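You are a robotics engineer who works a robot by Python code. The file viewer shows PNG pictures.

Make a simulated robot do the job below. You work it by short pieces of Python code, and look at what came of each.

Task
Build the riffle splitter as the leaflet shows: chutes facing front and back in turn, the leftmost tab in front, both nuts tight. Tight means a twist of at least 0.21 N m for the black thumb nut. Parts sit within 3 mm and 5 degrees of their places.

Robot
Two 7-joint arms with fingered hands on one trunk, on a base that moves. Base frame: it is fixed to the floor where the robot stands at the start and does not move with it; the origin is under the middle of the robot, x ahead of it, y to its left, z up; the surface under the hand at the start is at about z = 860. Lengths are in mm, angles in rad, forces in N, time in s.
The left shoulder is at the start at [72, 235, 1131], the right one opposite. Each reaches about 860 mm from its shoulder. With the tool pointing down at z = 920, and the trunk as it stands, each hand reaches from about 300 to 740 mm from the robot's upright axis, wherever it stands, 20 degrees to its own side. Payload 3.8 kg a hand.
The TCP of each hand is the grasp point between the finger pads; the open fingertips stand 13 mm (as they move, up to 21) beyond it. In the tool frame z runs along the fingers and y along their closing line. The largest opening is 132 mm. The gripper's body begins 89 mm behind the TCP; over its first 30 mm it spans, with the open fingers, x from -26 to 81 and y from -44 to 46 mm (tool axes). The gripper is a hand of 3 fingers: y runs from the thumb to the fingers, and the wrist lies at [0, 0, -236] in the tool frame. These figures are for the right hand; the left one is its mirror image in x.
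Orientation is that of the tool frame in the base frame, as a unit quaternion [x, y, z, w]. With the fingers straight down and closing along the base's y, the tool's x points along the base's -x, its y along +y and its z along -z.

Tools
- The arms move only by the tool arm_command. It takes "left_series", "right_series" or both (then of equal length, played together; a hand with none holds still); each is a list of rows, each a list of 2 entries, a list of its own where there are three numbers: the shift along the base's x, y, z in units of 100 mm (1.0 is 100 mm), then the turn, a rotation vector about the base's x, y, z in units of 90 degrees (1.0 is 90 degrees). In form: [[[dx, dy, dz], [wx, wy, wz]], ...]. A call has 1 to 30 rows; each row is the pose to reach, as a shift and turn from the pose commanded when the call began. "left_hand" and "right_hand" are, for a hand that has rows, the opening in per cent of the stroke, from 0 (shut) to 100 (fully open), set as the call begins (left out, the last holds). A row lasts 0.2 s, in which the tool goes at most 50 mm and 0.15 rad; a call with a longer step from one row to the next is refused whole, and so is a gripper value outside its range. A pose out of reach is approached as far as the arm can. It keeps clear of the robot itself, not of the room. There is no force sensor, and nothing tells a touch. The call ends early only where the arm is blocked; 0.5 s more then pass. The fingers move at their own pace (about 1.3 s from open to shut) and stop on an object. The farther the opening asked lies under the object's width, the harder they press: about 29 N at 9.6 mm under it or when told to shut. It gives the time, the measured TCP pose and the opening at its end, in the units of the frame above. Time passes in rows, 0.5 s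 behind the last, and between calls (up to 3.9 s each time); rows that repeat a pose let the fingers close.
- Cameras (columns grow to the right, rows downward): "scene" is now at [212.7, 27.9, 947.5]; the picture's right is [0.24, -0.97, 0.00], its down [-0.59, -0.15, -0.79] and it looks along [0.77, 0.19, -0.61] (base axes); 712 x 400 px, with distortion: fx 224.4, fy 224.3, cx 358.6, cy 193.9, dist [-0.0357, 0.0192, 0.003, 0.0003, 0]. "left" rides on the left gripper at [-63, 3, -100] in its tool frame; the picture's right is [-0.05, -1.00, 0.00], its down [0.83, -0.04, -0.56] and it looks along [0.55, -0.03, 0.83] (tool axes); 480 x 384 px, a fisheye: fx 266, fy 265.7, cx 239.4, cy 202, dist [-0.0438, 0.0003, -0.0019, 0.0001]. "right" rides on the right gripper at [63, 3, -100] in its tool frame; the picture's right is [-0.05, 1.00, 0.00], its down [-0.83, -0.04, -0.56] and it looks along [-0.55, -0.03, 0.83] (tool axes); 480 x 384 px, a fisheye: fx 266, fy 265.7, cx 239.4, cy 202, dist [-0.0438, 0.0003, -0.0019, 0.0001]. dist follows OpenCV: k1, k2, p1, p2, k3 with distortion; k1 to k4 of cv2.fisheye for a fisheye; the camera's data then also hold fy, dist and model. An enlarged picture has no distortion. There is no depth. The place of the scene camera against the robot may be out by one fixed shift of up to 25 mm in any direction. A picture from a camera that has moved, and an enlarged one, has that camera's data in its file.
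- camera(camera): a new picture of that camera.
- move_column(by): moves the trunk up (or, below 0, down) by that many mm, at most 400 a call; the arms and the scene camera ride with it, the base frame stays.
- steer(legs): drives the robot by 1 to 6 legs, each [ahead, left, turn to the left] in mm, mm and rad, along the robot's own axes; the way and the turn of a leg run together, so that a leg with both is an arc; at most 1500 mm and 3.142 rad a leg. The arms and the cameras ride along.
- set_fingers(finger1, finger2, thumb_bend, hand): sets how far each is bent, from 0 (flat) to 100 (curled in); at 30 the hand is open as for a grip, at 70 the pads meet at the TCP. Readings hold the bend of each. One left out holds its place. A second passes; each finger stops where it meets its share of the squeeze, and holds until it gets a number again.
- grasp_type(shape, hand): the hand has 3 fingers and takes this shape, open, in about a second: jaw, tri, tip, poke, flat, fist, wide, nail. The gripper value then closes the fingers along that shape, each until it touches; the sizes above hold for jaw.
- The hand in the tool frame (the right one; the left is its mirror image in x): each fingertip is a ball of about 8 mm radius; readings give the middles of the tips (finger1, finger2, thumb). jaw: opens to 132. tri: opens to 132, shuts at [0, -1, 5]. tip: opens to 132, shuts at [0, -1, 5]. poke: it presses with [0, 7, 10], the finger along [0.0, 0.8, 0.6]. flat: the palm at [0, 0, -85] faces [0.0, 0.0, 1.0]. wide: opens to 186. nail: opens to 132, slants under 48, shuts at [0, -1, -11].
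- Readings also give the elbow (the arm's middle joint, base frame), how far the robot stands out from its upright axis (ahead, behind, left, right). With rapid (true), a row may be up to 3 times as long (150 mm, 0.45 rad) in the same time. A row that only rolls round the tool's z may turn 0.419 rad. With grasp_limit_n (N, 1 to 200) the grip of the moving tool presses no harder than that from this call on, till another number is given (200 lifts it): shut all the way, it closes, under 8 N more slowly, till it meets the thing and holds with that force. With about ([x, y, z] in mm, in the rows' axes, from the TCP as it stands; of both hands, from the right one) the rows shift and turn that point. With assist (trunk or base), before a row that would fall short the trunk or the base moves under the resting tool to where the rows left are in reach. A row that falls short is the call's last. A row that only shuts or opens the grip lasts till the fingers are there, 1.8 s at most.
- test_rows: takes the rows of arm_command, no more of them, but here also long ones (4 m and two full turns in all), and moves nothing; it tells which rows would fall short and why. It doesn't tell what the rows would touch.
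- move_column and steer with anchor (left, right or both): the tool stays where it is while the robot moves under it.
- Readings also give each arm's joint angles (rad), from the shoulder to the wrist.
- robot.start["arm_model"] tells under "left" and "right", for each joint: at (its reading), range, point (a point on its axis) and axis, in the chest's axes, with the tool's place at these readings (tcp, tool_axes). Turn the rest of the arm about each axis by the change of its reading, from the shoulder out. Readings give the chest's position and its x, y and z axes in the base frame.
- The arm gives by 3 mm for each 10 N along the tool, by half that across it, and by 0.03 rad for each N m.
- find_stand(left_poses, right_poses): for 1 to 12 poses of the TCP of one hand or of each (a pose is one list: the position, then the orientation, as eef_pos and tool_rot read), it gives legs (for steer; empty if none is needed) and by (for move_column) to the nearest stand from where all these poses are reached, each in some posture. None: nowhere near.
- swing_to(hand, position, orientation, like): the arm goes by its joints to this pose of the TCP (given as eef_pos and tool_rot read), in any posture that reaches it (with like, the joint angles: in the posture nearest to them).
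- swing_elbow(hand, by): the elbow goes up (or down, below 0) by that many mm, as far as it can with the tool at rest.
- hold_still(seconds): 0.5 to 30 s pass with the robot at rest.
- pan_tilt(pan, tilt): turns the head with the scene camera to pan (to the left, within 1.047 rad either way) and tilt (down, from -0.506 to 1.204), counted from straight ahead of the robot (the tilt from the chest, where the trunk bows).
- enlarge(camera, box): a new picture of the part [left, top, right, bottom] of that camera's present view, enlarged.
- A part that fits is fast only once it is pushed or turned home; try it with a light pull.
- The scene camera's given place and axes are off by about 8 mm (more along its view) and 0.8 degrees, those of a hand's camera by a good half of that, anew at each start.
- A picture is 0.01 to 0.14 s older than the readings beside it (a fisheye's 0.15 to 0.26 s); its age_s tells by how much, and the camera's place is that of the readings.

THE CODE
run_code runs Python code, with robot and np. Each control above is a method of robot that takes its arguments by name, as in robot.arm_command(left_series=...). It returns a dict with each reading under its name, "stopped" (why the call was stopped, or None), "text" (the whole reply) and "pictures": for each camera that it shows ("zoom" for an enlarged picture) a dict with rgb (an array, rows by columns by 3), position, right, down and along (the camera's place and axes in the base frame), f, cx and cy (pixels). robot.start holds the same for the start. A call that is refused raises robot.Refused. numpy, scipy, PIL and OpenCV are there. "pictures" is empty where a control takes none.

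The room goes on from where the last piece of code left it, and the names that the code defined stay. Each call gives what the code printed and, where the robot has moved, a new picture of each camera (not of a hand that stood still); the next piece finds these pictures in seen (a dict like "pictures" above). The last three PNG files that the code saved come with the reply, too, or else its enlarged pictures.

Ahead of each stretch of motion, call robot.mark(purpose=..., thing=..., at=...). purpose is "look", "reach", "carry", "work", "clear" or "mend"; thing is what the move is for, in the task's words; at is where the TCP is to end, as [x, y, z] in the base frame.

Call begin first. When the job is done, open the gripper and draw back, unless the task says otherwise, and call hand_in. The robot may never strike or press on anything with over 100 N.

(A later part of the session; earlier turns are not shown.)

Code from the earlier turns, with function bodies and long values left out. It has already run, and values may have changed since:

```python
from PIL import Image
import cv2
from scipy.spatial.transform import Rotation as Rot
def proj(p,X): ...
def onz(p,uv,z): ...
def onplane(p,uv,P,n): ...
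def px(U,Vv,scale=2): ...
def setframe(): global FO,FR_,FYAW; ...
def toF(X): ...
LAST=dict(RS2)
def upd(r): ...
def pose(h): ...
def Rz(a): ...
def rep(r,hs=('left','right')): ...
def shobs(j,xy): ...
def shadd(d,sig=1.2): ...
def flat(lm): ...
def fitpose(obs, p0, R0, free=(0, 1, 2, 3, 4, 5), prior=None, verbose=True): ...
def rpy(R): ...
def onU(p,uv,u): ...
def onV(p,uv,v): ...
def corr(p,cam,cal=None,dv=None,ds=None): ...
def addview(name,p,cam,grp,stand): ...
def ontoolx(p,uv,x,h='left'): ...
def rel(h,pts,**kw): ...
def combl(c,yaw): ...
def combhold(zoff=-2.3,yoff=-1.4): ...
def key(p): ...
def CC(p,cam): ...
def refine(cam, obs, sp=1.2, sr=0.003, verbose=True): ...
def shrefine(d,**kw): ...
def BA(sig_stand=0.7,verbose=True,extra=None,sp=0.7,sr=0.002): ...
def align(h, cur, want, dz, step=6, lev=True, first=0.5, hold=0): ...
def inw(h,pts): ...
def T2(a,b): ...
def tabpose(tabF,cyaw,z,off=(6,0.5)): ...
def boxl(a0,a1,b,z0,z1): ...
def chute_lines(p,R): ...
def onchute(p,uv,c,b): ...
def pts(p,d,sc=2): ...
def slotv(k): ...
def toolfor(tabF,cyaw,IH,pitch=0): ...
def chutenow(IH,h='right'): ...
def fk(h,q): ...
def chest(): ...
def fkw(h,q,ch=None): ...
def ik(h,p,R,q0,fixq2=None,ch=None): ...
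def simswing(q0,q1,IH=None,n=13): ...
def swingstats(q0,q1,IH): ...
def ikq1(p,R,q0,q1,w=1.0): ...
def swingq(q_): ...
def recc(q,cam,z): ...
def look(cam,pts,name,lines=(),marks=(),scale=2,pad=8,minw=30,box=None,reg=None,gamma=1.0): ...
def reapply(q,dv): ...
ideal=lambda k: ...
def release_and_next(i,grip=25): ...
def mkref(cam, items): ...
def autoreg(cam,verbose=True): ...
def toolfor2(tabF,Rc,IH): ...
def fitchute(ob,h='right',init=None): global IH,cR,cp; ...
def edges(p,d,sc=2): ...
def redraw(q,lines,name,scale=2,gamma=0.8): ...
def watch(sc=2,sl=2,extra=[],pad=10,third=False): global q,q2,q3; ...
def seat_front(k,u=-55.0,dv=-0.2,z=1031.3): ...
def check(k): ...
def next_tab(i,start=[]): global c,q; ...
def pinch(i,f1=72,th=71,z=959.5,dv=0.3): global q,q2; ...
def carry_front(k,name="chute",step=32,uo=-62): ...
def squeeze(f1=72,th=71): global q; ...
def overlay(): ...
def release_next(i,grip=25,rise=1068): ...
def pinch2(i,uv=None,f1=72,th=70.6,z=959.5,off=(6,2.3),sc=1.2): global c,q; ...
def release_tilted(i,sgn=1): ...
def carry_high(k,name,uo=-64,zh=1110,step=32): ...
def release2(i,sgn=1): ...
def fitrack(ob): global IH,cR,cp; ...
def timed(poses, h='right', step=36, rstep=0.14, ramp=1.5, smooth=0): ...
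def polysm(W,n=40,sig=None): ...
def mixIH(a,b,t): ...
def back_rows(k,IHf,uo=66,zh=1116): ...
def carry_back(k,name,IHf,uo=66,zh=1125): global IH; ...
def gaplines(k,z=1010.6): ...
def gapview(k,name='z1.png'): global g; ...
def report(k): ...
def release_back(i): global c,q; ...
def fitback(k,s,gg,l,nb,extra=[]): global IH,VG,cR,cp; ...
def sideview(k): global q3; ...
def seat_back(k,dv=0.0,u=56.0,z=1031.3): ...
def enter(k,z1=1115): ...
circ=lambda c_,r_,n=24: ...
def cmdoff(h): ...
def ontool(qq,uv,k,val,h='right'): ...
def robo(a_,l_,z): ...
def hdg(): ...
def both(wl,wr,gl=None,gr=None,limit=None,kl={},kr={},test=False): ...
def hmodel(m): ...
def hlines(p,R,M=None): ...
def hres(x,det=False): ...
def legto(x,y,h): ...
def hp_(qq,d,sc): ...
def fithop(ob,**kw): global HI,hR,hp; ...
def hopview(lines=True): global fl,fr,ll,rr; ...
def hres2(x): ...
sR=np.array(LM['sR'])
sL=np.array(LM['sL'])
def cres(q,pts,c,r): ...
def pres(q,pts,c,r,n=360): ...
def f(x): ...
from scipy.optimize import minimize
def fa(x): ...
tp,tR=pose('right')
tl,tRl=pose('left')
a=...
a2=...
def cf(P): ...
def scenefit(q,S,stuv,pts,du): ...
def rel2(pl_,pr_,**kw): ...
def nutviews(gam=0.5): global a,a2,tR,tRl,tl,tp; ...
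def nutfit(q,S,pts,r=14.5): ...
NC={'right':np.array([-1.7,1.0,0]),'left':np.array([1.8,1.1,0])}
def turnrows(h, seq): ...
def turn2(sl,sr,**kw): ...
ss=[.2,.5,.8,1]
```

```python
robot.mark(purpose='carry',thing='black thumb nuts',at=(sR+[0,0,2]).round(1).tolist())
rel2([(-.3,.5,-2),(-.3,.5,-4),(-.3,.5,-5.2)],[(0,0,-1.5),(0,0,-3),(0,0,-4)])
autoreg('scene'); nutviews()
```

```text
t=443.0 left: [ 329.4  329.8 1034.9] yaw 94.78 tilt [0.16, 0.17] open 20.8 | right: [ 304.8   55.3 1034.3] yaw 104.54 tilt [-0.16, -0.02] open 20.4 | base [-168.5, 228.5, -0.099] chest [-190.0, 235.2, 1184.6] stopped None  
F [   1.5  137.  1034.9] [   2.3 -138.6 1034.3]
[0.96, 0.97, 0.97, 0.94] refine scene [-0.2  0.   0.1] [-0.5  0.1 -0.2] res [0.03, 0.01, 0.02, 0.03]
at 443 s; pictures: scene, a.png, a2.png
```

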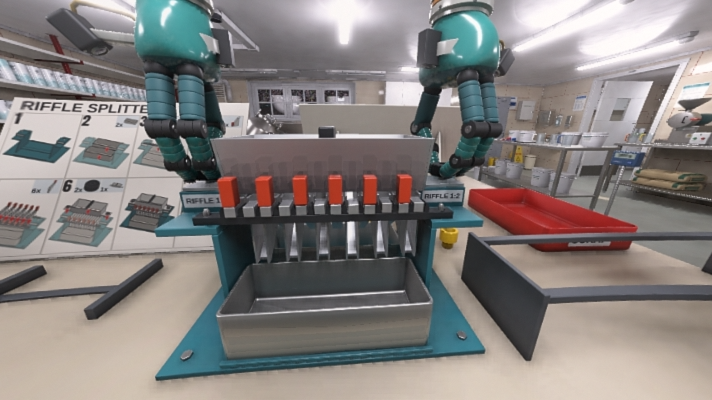

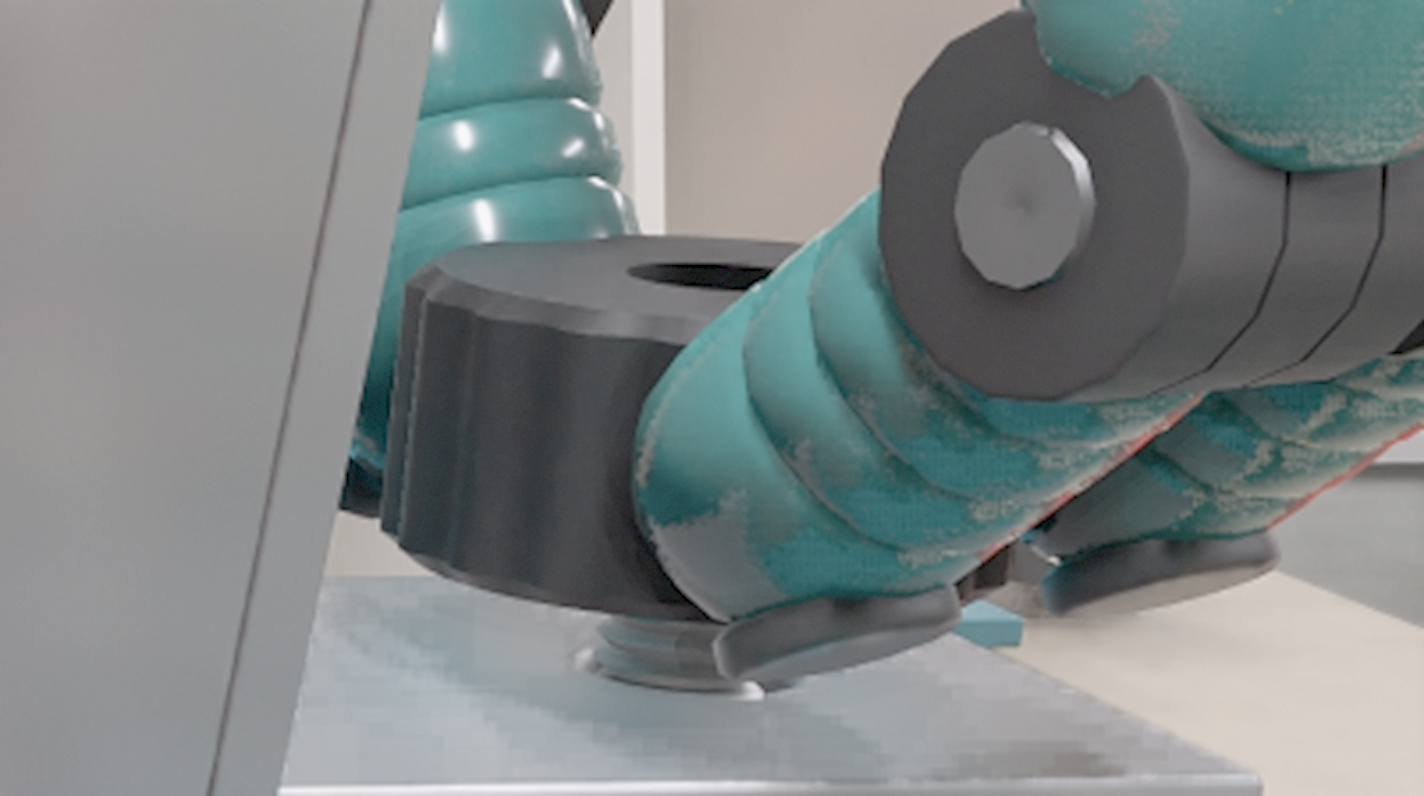

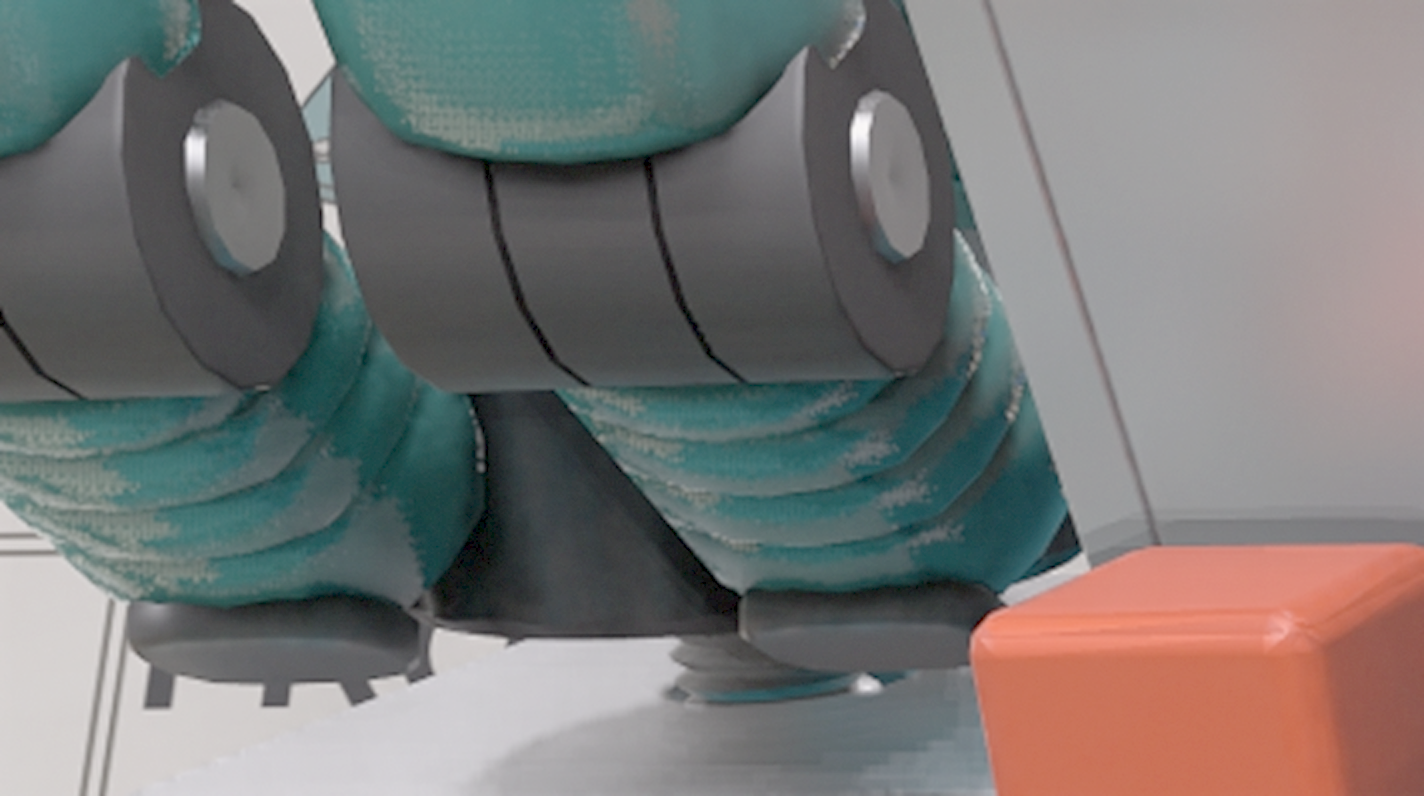

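```python
nutfit(a,sR,[(382,528),(400,548),(450,578),(520,596),(600,610),(700,620),(1003,586)])
nutfit(a2,sL,[(422,612),(480,630),(560,637),(650,637),(730,633),(1015,582),(1080,552)])
print(cmdoff('left'),cmdoff('right'))
b=look('right',[sR+np.array([0,-20,-14]),tp+np.array([0,16,0]),tp+np.array([24,0,0]),tp-np.array([24,0,0])],'b.png',pad=3,gamma=0.6)
b2=look('left',[sL+np.array([0,20,-14]),tl+np.array([0,-16,0]),tl+np.array([24,0,0]),tl-np.array([24,0,0])],'b2.png',pad=3,gamma=0.6)
```

```text
dv,zb [   0.1 1020.8] [0.2 0.4 0.1 0.1 0.2 0.2 0.4]
dv,zb [  -0.6 1021. ] [0.6 0.  0.2 0.3 0.4 0.  0.5]
[ 0.6 -1.3 -3.9] [-0.3  0.2 -3.1]
at 443 s; pictures: scene, b.png, b2.png
```

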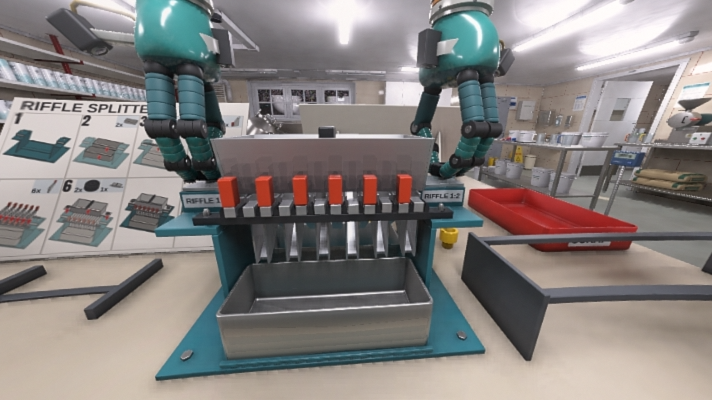

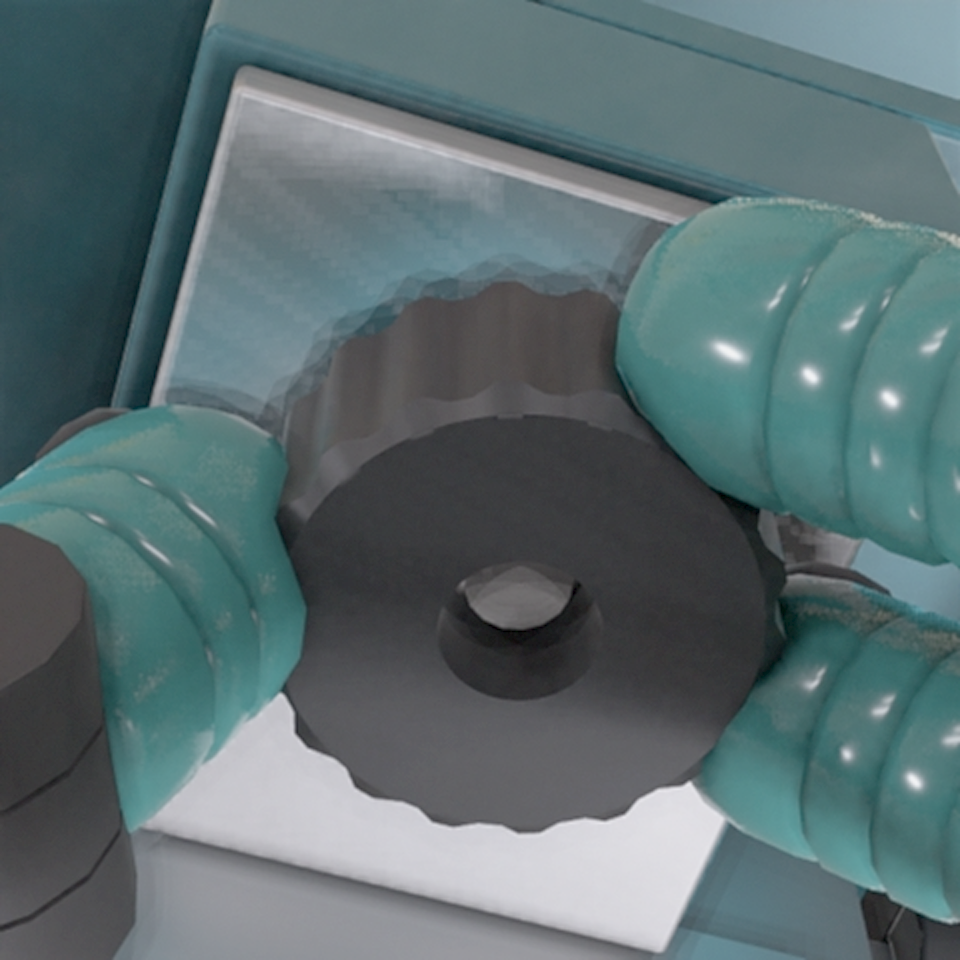

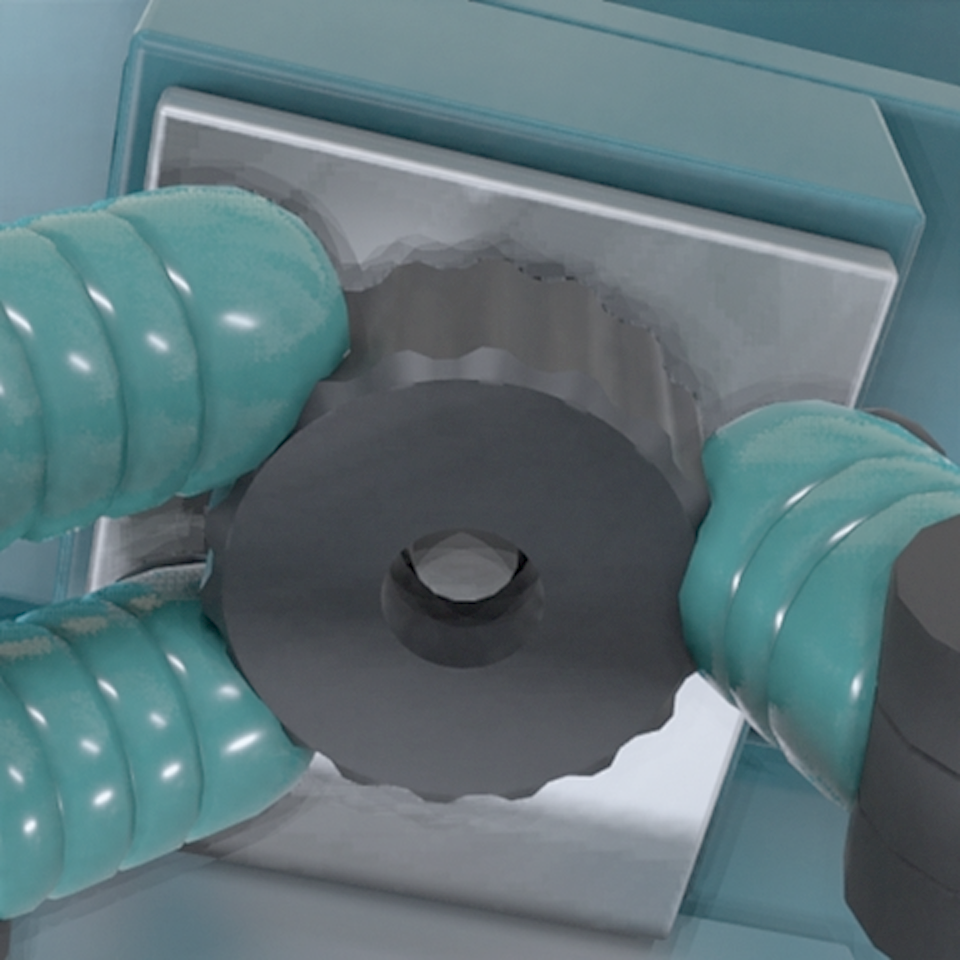

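```python
robot.mark(purpose='work',thing='black thumb nuts',at=tp.round(1).tolist())
A0=(a,a2,b,b2)
ss=[.12,.38,.68,.92,1]
turn2([(-42*s,1.3*min(1,2*s)) for s in ss],[(-40*s,0.8*min(1,2*s)) for s in ss])
autoreg('scene'); nutviews(); print(cmdoff('left'),cmdoff('right'))
b=look('right',[tp+np.array([0,-20,-14]),tp+np.array([0,16,0]),tp+np.array([24,0,0]),tp-np.array([24,0,0])],'b.png',pad=3,gamma=0.6)
b2=look('left',[tl+np.array([0,20,-14]),tl+np.array([0,-16,0]),tl+np.array([24,0,0]),tl-np.array([24,0,0])],None,pad=3,gamma=0.6)
```

```text
t=444.4 left: [ 329.6  328.2 1034.8] yaw 52.98 tilt [0.31, 0.41] open 20.9 | right: [ 303.4   55.  1033.8] yaw 65.00 tilt [0.0, 0.0] open 20.8 | base [-168.5, 228.5, -0.099] chest [-188.8, 235.6, 1185.3] stopped None  
F [   1.9  135.4 1034.8] [   0.9 -139.  1033.8]
[0.98, 0.97, 0.98, 0.94] refine scene [-0.2  0.1  0.1] [-0.4  0.3 -0.1] res [0.03, 0.06, 0.05, 0.06]
[ 1.2 -0.5 -2.8] [ 0.3  0.4 -1.8]
at 444 s; pictures: scene, right, left, a.png, a2.png, b.png
```

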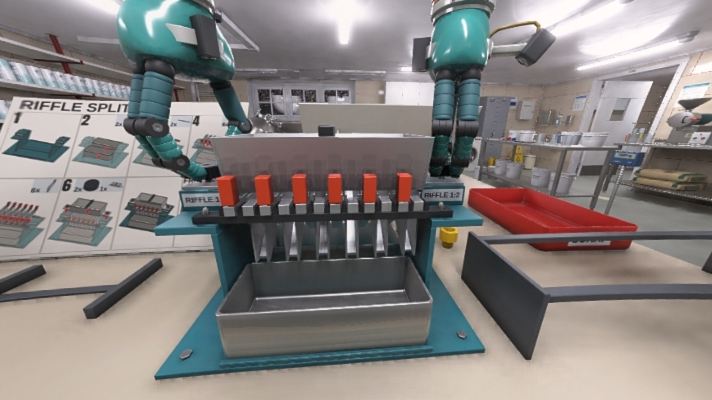

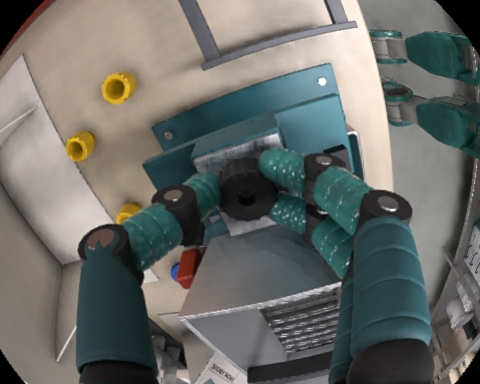

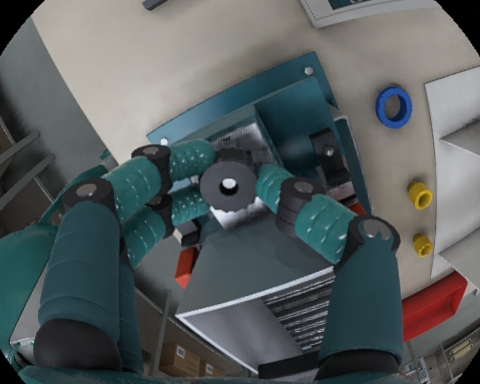

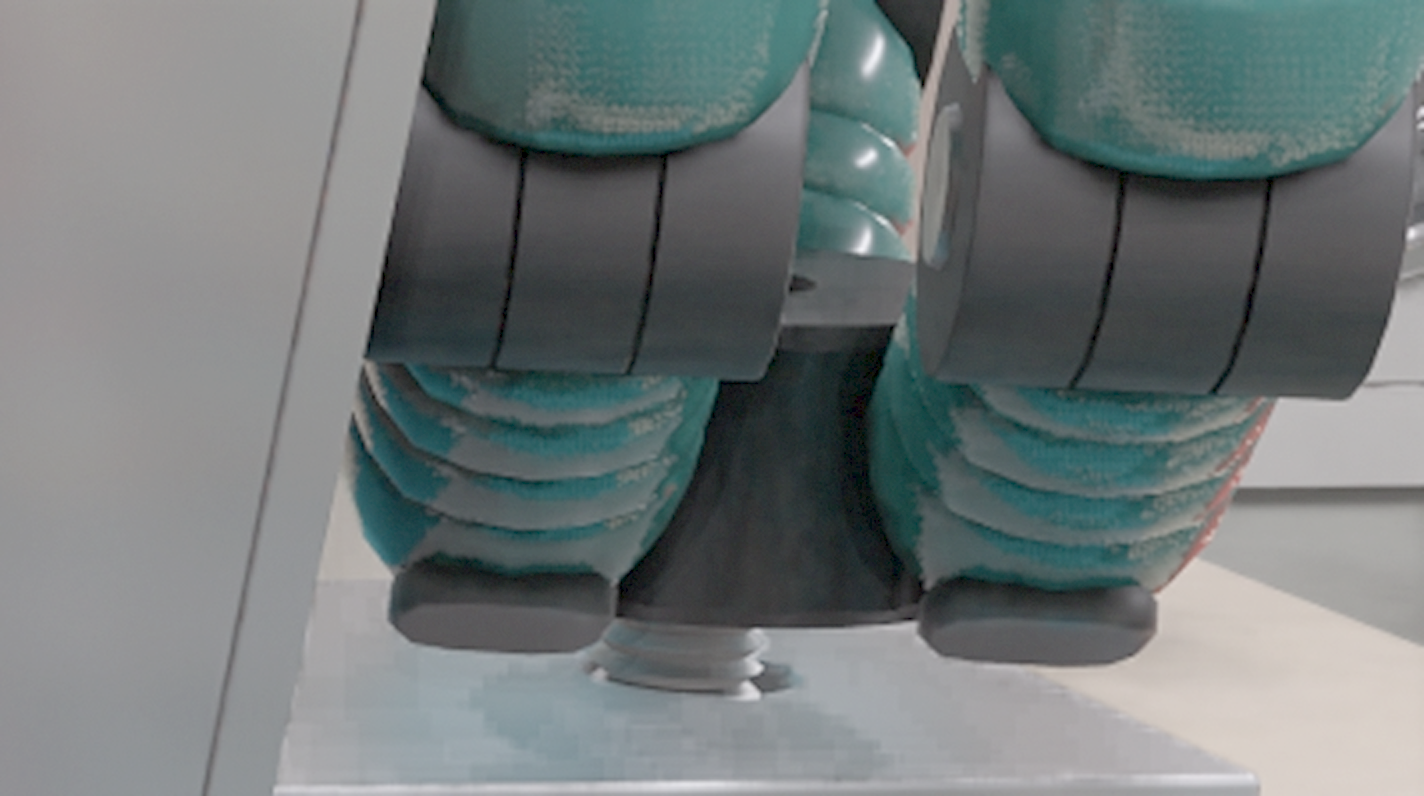

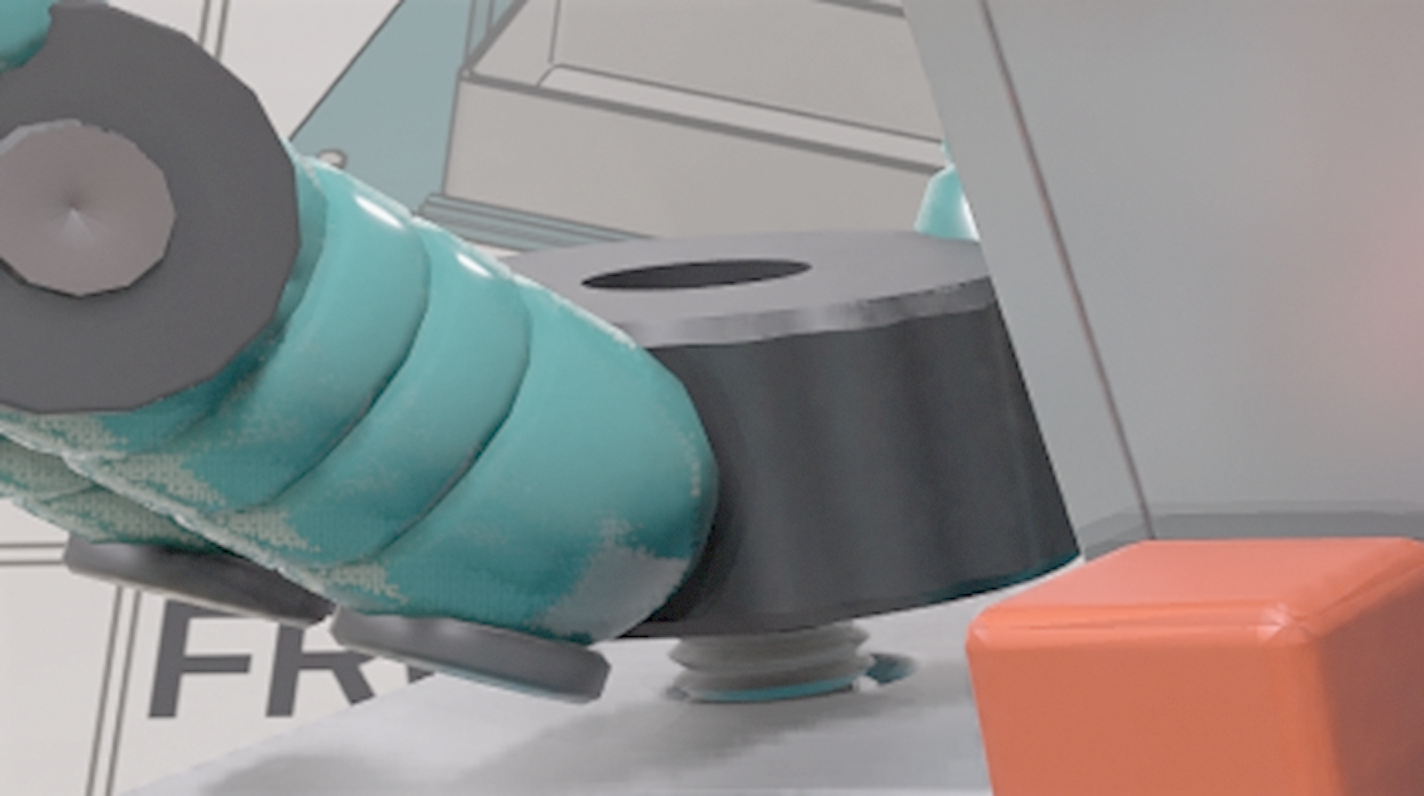

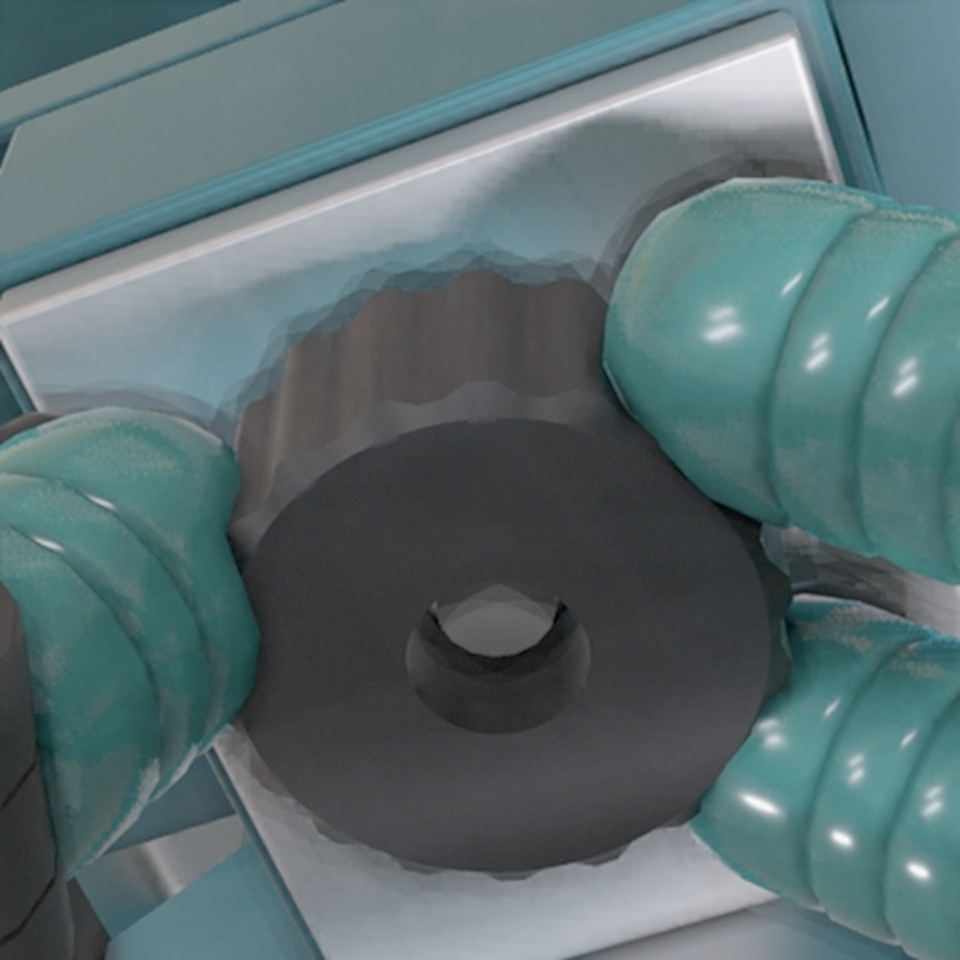

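```python
def rimz(q,S,xs,y0,y1,r=14.3,sign=1):
    g=cv2.GaussianBlur(q['im'].astype(float).mean(2),(0,0),1.5); out=[]
    for x in xs:
        col=g[y0:y1,x-3:x+4].mean(1); d=np.gradient(col)*sign; k=np.argmax(d[1:-1])+1
        y=y0+k+0.5*(d[k-1]-d[k+1])/(d[k-1]-2*d[k]+d[k+1])
        o=q['position']; dr=onz(q,px(x,y),1000)-o; dr/=np.linalg.norm(dr)
        e=(o-S)[:2]; A=dr[:2]@dr[:2]; B=2*e@dr[:2]; C=e@e-r*r; t=(-B-np.sqrt(B*B-4*A*C))/(2*A)
        out.append((round(y,1),round((o+t*dr)[2],2)))
    return out
print('R before',rimz(A0[0],sR,[620,650,680,700],595,635,13.6)); print('R after',rimz(a,sR,[640,660,680,700,740,800],605,640,13.6))
print('L before',rimz(A0[1],sL,[630,650,680,700],620,648,13.6)); print('L after',rimz(a2,sL,[640,650,680,700],620,648,13.6))
print('flange edge R',rimz(A0[0],sR+FR_@[-22,0,0],[500,600],765,795,.01) if 0 else '')
for q0,q1,box in ((A0[0],a,(300,760,1250,800)),(A0[1],a2,(960,520,1424,700))):
    x0,y0,x1,y1=box; g0=q0['im'][y0:y1,x0:x1].mean(2); g1=q1['im'][y0:y1,x0:x1].mean(2)
    print(cv2.phaseCorrelate(g0.astype(np.float32),g1.astype(np.float32)))
    S=sR if q1 is a else sL
    print(proj(q0,np.array([S+[0,0,-14]]))*2,proj(q1,np.array([S+[0,0,-14]]))*2)
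```

```text
R before [(np.float64(614.3), np.float64(1020.36)), (np.float64(619.7), np.float64(1020.27)), (np.float64(621.1), np.float64(1020.33)), (np.float64(621.9), np.float64(1020.36))]
R after [(np.float64(621.0), np.float64(1020.19)), (np.float64(622.9), np.float64(1020.19)), (np.float64(624.5), np.float64(1020.19)), (np.float64(625.0), np.float64(1020.24)), (np.float64(628.0), np.float64(1020.2)), (np.float64(627.9), np.float64(1020.27))]
L before [(np.float64(637.8), np.float64(1020.5)), (np.float64(637.5), np.float64(1020.47)), (np.float64(636.9), np.float64(1020.42)), (np.float64(634.7), np.float64(1020.45))]
L after [(np.float64(638.3), np.float64(1020.46)), (np.float64(638.3), np.float64(1020.44)), (np.float64(638.0), np.float64(1020.37)), (np.float64(636.0), np.float64(1020.4))]
flange edge R 
((-0.040936363187427105, -0.08775420824769142), 0.35468920093995554)
[679.3 664.7] [676.2 666.2]
((-0.24878291362773552, 1.0720034472524134), 0.22878146789692066)
[777.5 679.4] [775.7 680.9]
at 444 s; pictures: none, as the robot has not moved
```

```python
st=robot.start; print(st['pictures'].keys(), st['right_bend'], st['right_fingertips'])
im=st['pictures']['right']['rgb'].astype(np.uint8); Image.fromarray(im).resize((1440,1152),Image.LANCZOS).save('c.png')
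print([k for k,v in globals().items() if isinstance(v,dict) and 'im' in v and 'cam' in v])
```

```text
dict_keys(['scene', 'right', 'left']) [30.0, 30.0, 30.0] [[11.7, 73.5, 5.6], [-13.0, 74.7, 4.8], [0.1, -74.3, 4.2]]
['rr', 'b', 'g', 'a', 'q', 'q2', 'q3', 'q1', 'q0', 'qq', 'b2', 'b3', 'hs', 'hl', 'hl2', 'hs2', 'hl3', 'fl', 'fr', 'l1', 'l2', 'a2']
at 444 s; pictures: c.png
```

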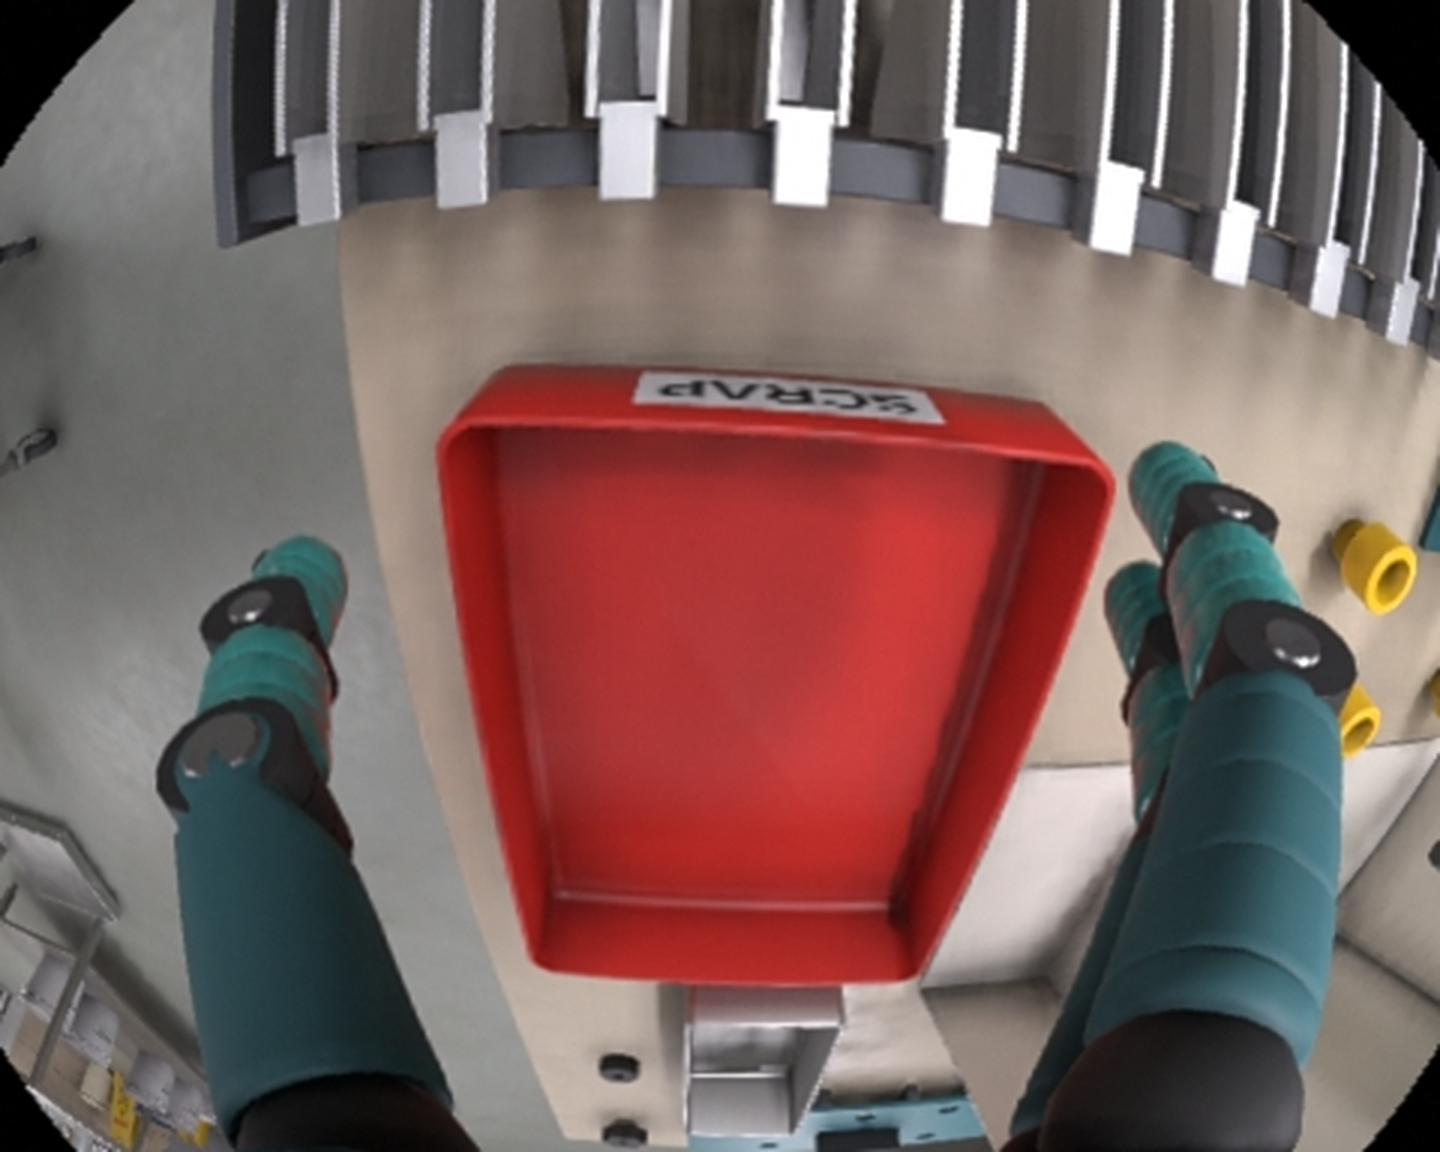

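```python
p0=st['pictures']['right']; P0=np.array(st['right_eef_pos']); R0=Rot.from_quat(st['right_tool_rot']).as_matrix()
def tl_(uv,xv):
    return ((onplane(p0,px(*uv,3),P0+R0[:,0]*xv,R0[:,0])-P0)@R0).round(1)
print('thumb distal',tl_((249,608),9),'middle',tl_((220,741),10),'tip',tl_((303,580),0))
print('finger distal',tl_((1236,504),20),'middle',tl_((1295,643),21))
# left finger seen side-on now
tl,tRl=pose('left')
for nm,uv,xv in (('pin',(74,208),20.5),('nail lo',(600,700),17),('nail lo2',(608,665),17),('nail hi',(335,620),17),('nail hi2',(335,640),17)):
    print(nm,ontool(a2,px(*uv),0,xv,'left'))
print(LAST['left_fingertips'],LAST['right_fingertips'])
```

```text
thumb distal [  9.  -69.4 -15.9] middle [ 10.  -56.8 -45.9] tip [  0.  -73.8   6.8]
finger distal [ 20.   72.8 -17.2] middle [ 21.   59.9 -49.8]
pin [20.5 34.6 -8.7]
nail lo [17.  18.1 14.8]
nail lo2 [17.  17.5 13.4]
nail hi [17.  27.2  9.4]
nail hi2 [17.  27.4 10.2]
[[-11.7, 15.8, 3.9], [12.0, 16.9, 4.5], [0.0, -17.5, 2.6]] [[11.8, 15.2, 4.3], [-11.7, 18.2, 4.2], [0.0, -16.9, 2.5]]
at 444 s; pictures: none, as the robot has not moved
```

```python
robot.mark(purpose='work',thing='black thumb nuts',at=tp.round(1).tolist())
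A1=(a,a2)
ss=[0,.2,.6,.92,1]
turn2([(50*s,3.3*min(1,2*s+.4)) for s in ss],[(50*s,2.6*min(1,2*s+.4)) for s in ss],left_hand=22,right_hand=22)
print(LAST['left_fingertips'],LAST['right_fingertips'])
autoreg('scene'); nutviews(); print(cmdoff('left'),cmdoff('right'))
```

```text
t=445.8 left: [ 329.   328.7 1036.6] yaw 103.07 tilt [0.12, 0.34] open 27.9 | right: [ 304.2   56.  1035.6] yaw 114.75 tilt [0.01, -0.41] open 29.1 | base [-168.5, 228.5, -0.099] chest [-188.4, 235.1, 1184.9] stopped None  
F [   1.2  135.9 1036.6] [   1.7 -138.  1035.6]
[[-12.3, 20.2, 4.0], [12.1, 20.6, 5.2], [0.3, -21.9, 3.3]] [[11.9, 20.9, 3.5], [-11.9, 22.6, 5.0], [0.1, -23.0, 3.9]]
[0.97, 0.97, 0.98, 0.94] refine scene [-0.2  0.1  0.2] [-0.5  0.2 -0.1] res [0.02, 0.06, 0.04, 0.06]
[ 0.5  0.4 -1.4] [ 1.   0.3 -1.2]
at 446 s; pictures: scene, right, left, a.png, a2.png
```

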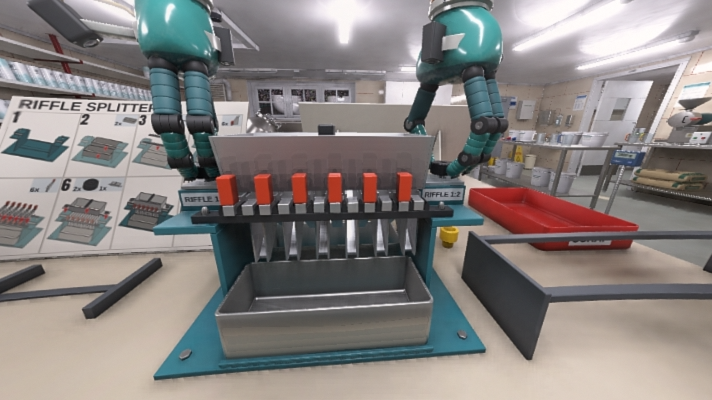

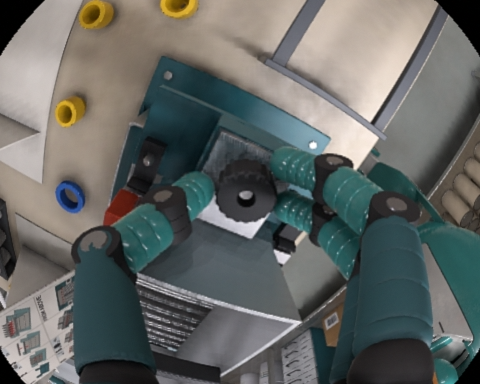

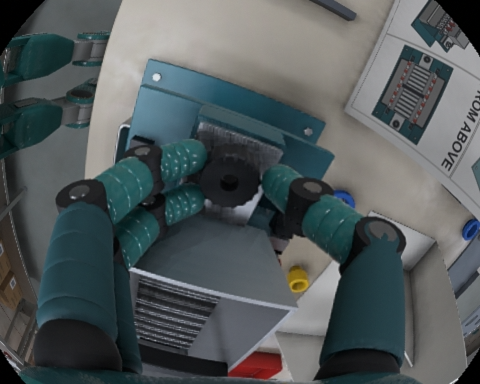

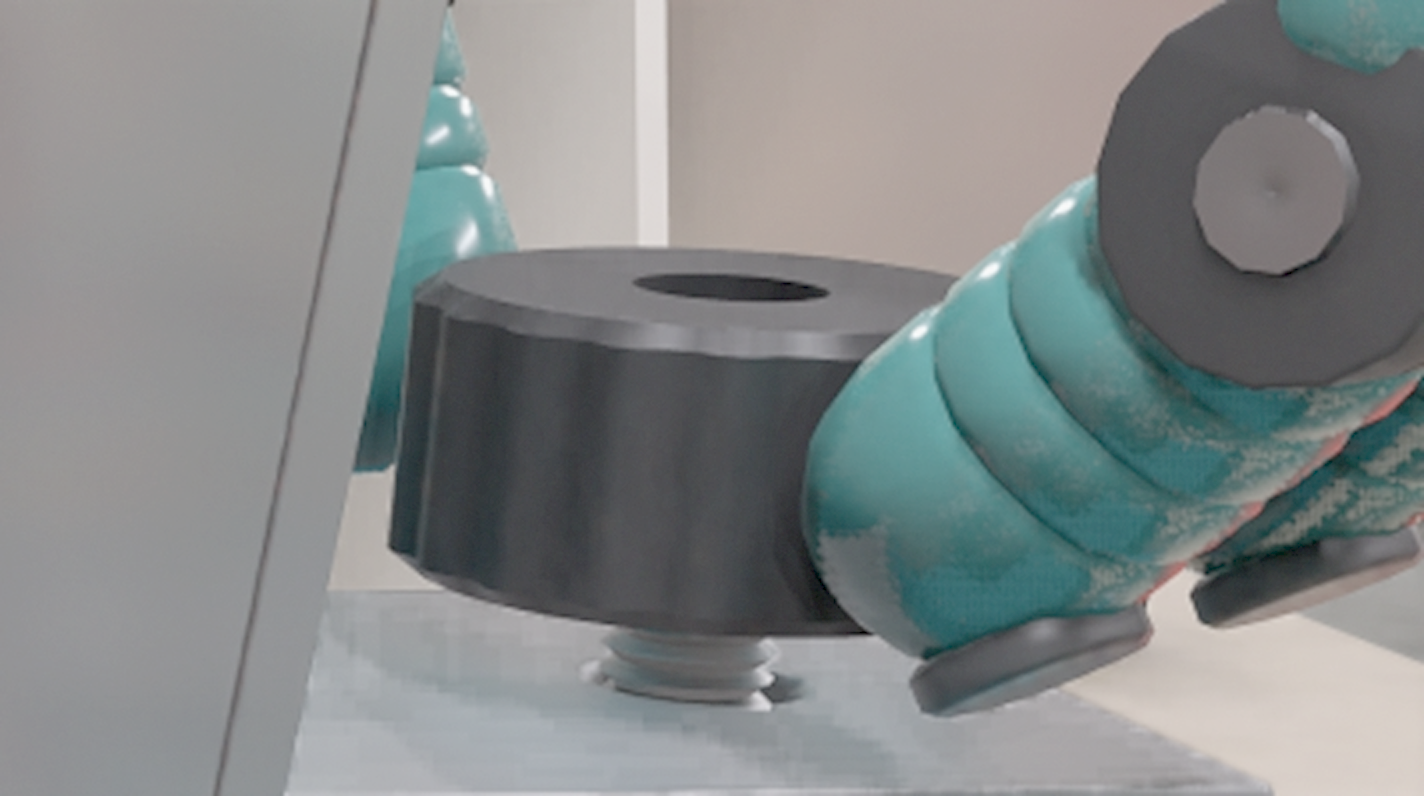

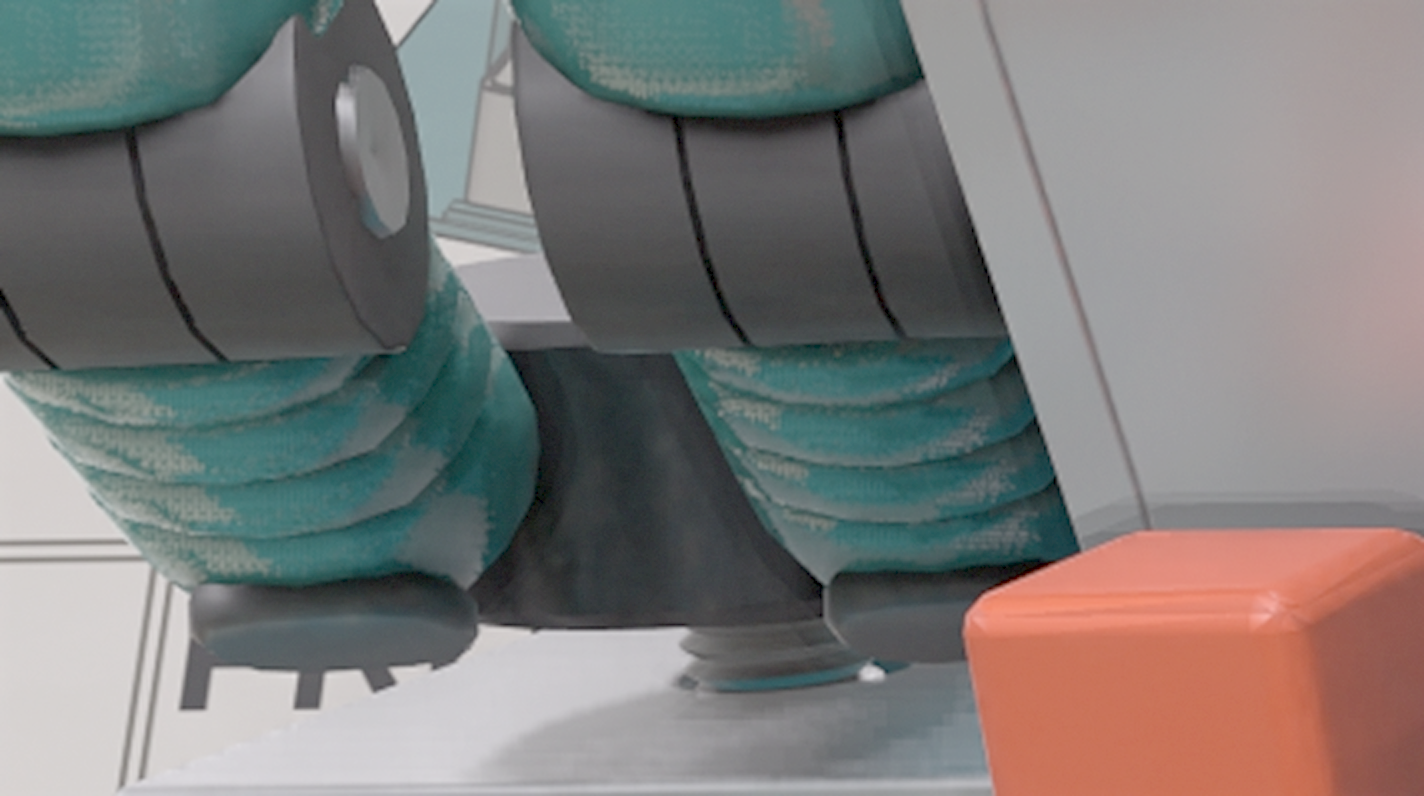

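```python
fm=lambda L:[(float(y),float(z)) for y,z in L]
print('R',fm(rimz(a,sR,[640,660,680,700,740,800],610,645,13.6))); print('L',fm(rimz(a2,sL,[600,640,660,680,700],612,636,13.6)))
A2=(a,a2)
ss=[0,0,0,.12,.38,.68,.92,1]
turn2([(-50*s,-2*min(1,3*s)) for s in ss],[(-50*s,-2*min(1,3*s)) for s in ss],left_hand=0,right_hand=0,grasp_limit_n=20)
autoreg('scene'); nutviews(); print(cmdoff('left'),cmdoff('right'))
print('R',fm(rimz(a,sR,[640,660,680,700,740,800],605,650,13.6))); print('L',fm(rimz(a2,sL,[640,660,680,700],615,655,13.6)))
```

```text
R [(628.5, 1020.28), (632.3, 1020.2), (633.2, 1020.24), (634.8, 1020.24), (635.7, 1020.31), (637.1, 1020.33)]
L [(629.7, 1020.46), (628.9, 1020.44), (627.3, 1020.47), (626.6, 1020.46), (626.5, 1020.4)]
t=448.0 left: [ 328.7  327.3 1033.3] yaw 52.72 tilt [0.05, 0.67] open 21.0 | right: [ 302.1   53.4 1033.4] yaw 64.68 tilt [-0.35, -0.09] open 19.4 | base [-168.5, 228.5, -0.099] chest [-187.9, 235.5, 1185.7] stopped None  
F [   1.1  134.4 1033.3] [  -0.2 -140.7 1033.4]
[0.97, 0.97, 0.98, 0.94] refine scene [-0.2  0.1  0.2] [-0.6  0.3 -0.2] res [0.03, 0.05, 0.04, 0.05]
[2.7 0.4 0.2] [ 1.3  1.6 -0.8]
R [(646.2, 1019.01), (625.1, 1020.09), (627.3, 1020.07), (628.6, 1020.08), (631.1, 1020.07), (631.4, 1020.12)]
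L [(650.1, 1020.06), (644.7, 1020.26), (642.3, 1020.31), (642.1, 1020.25)]
at 448 s; pictures: scene, right, left, a.png, a2.png
```

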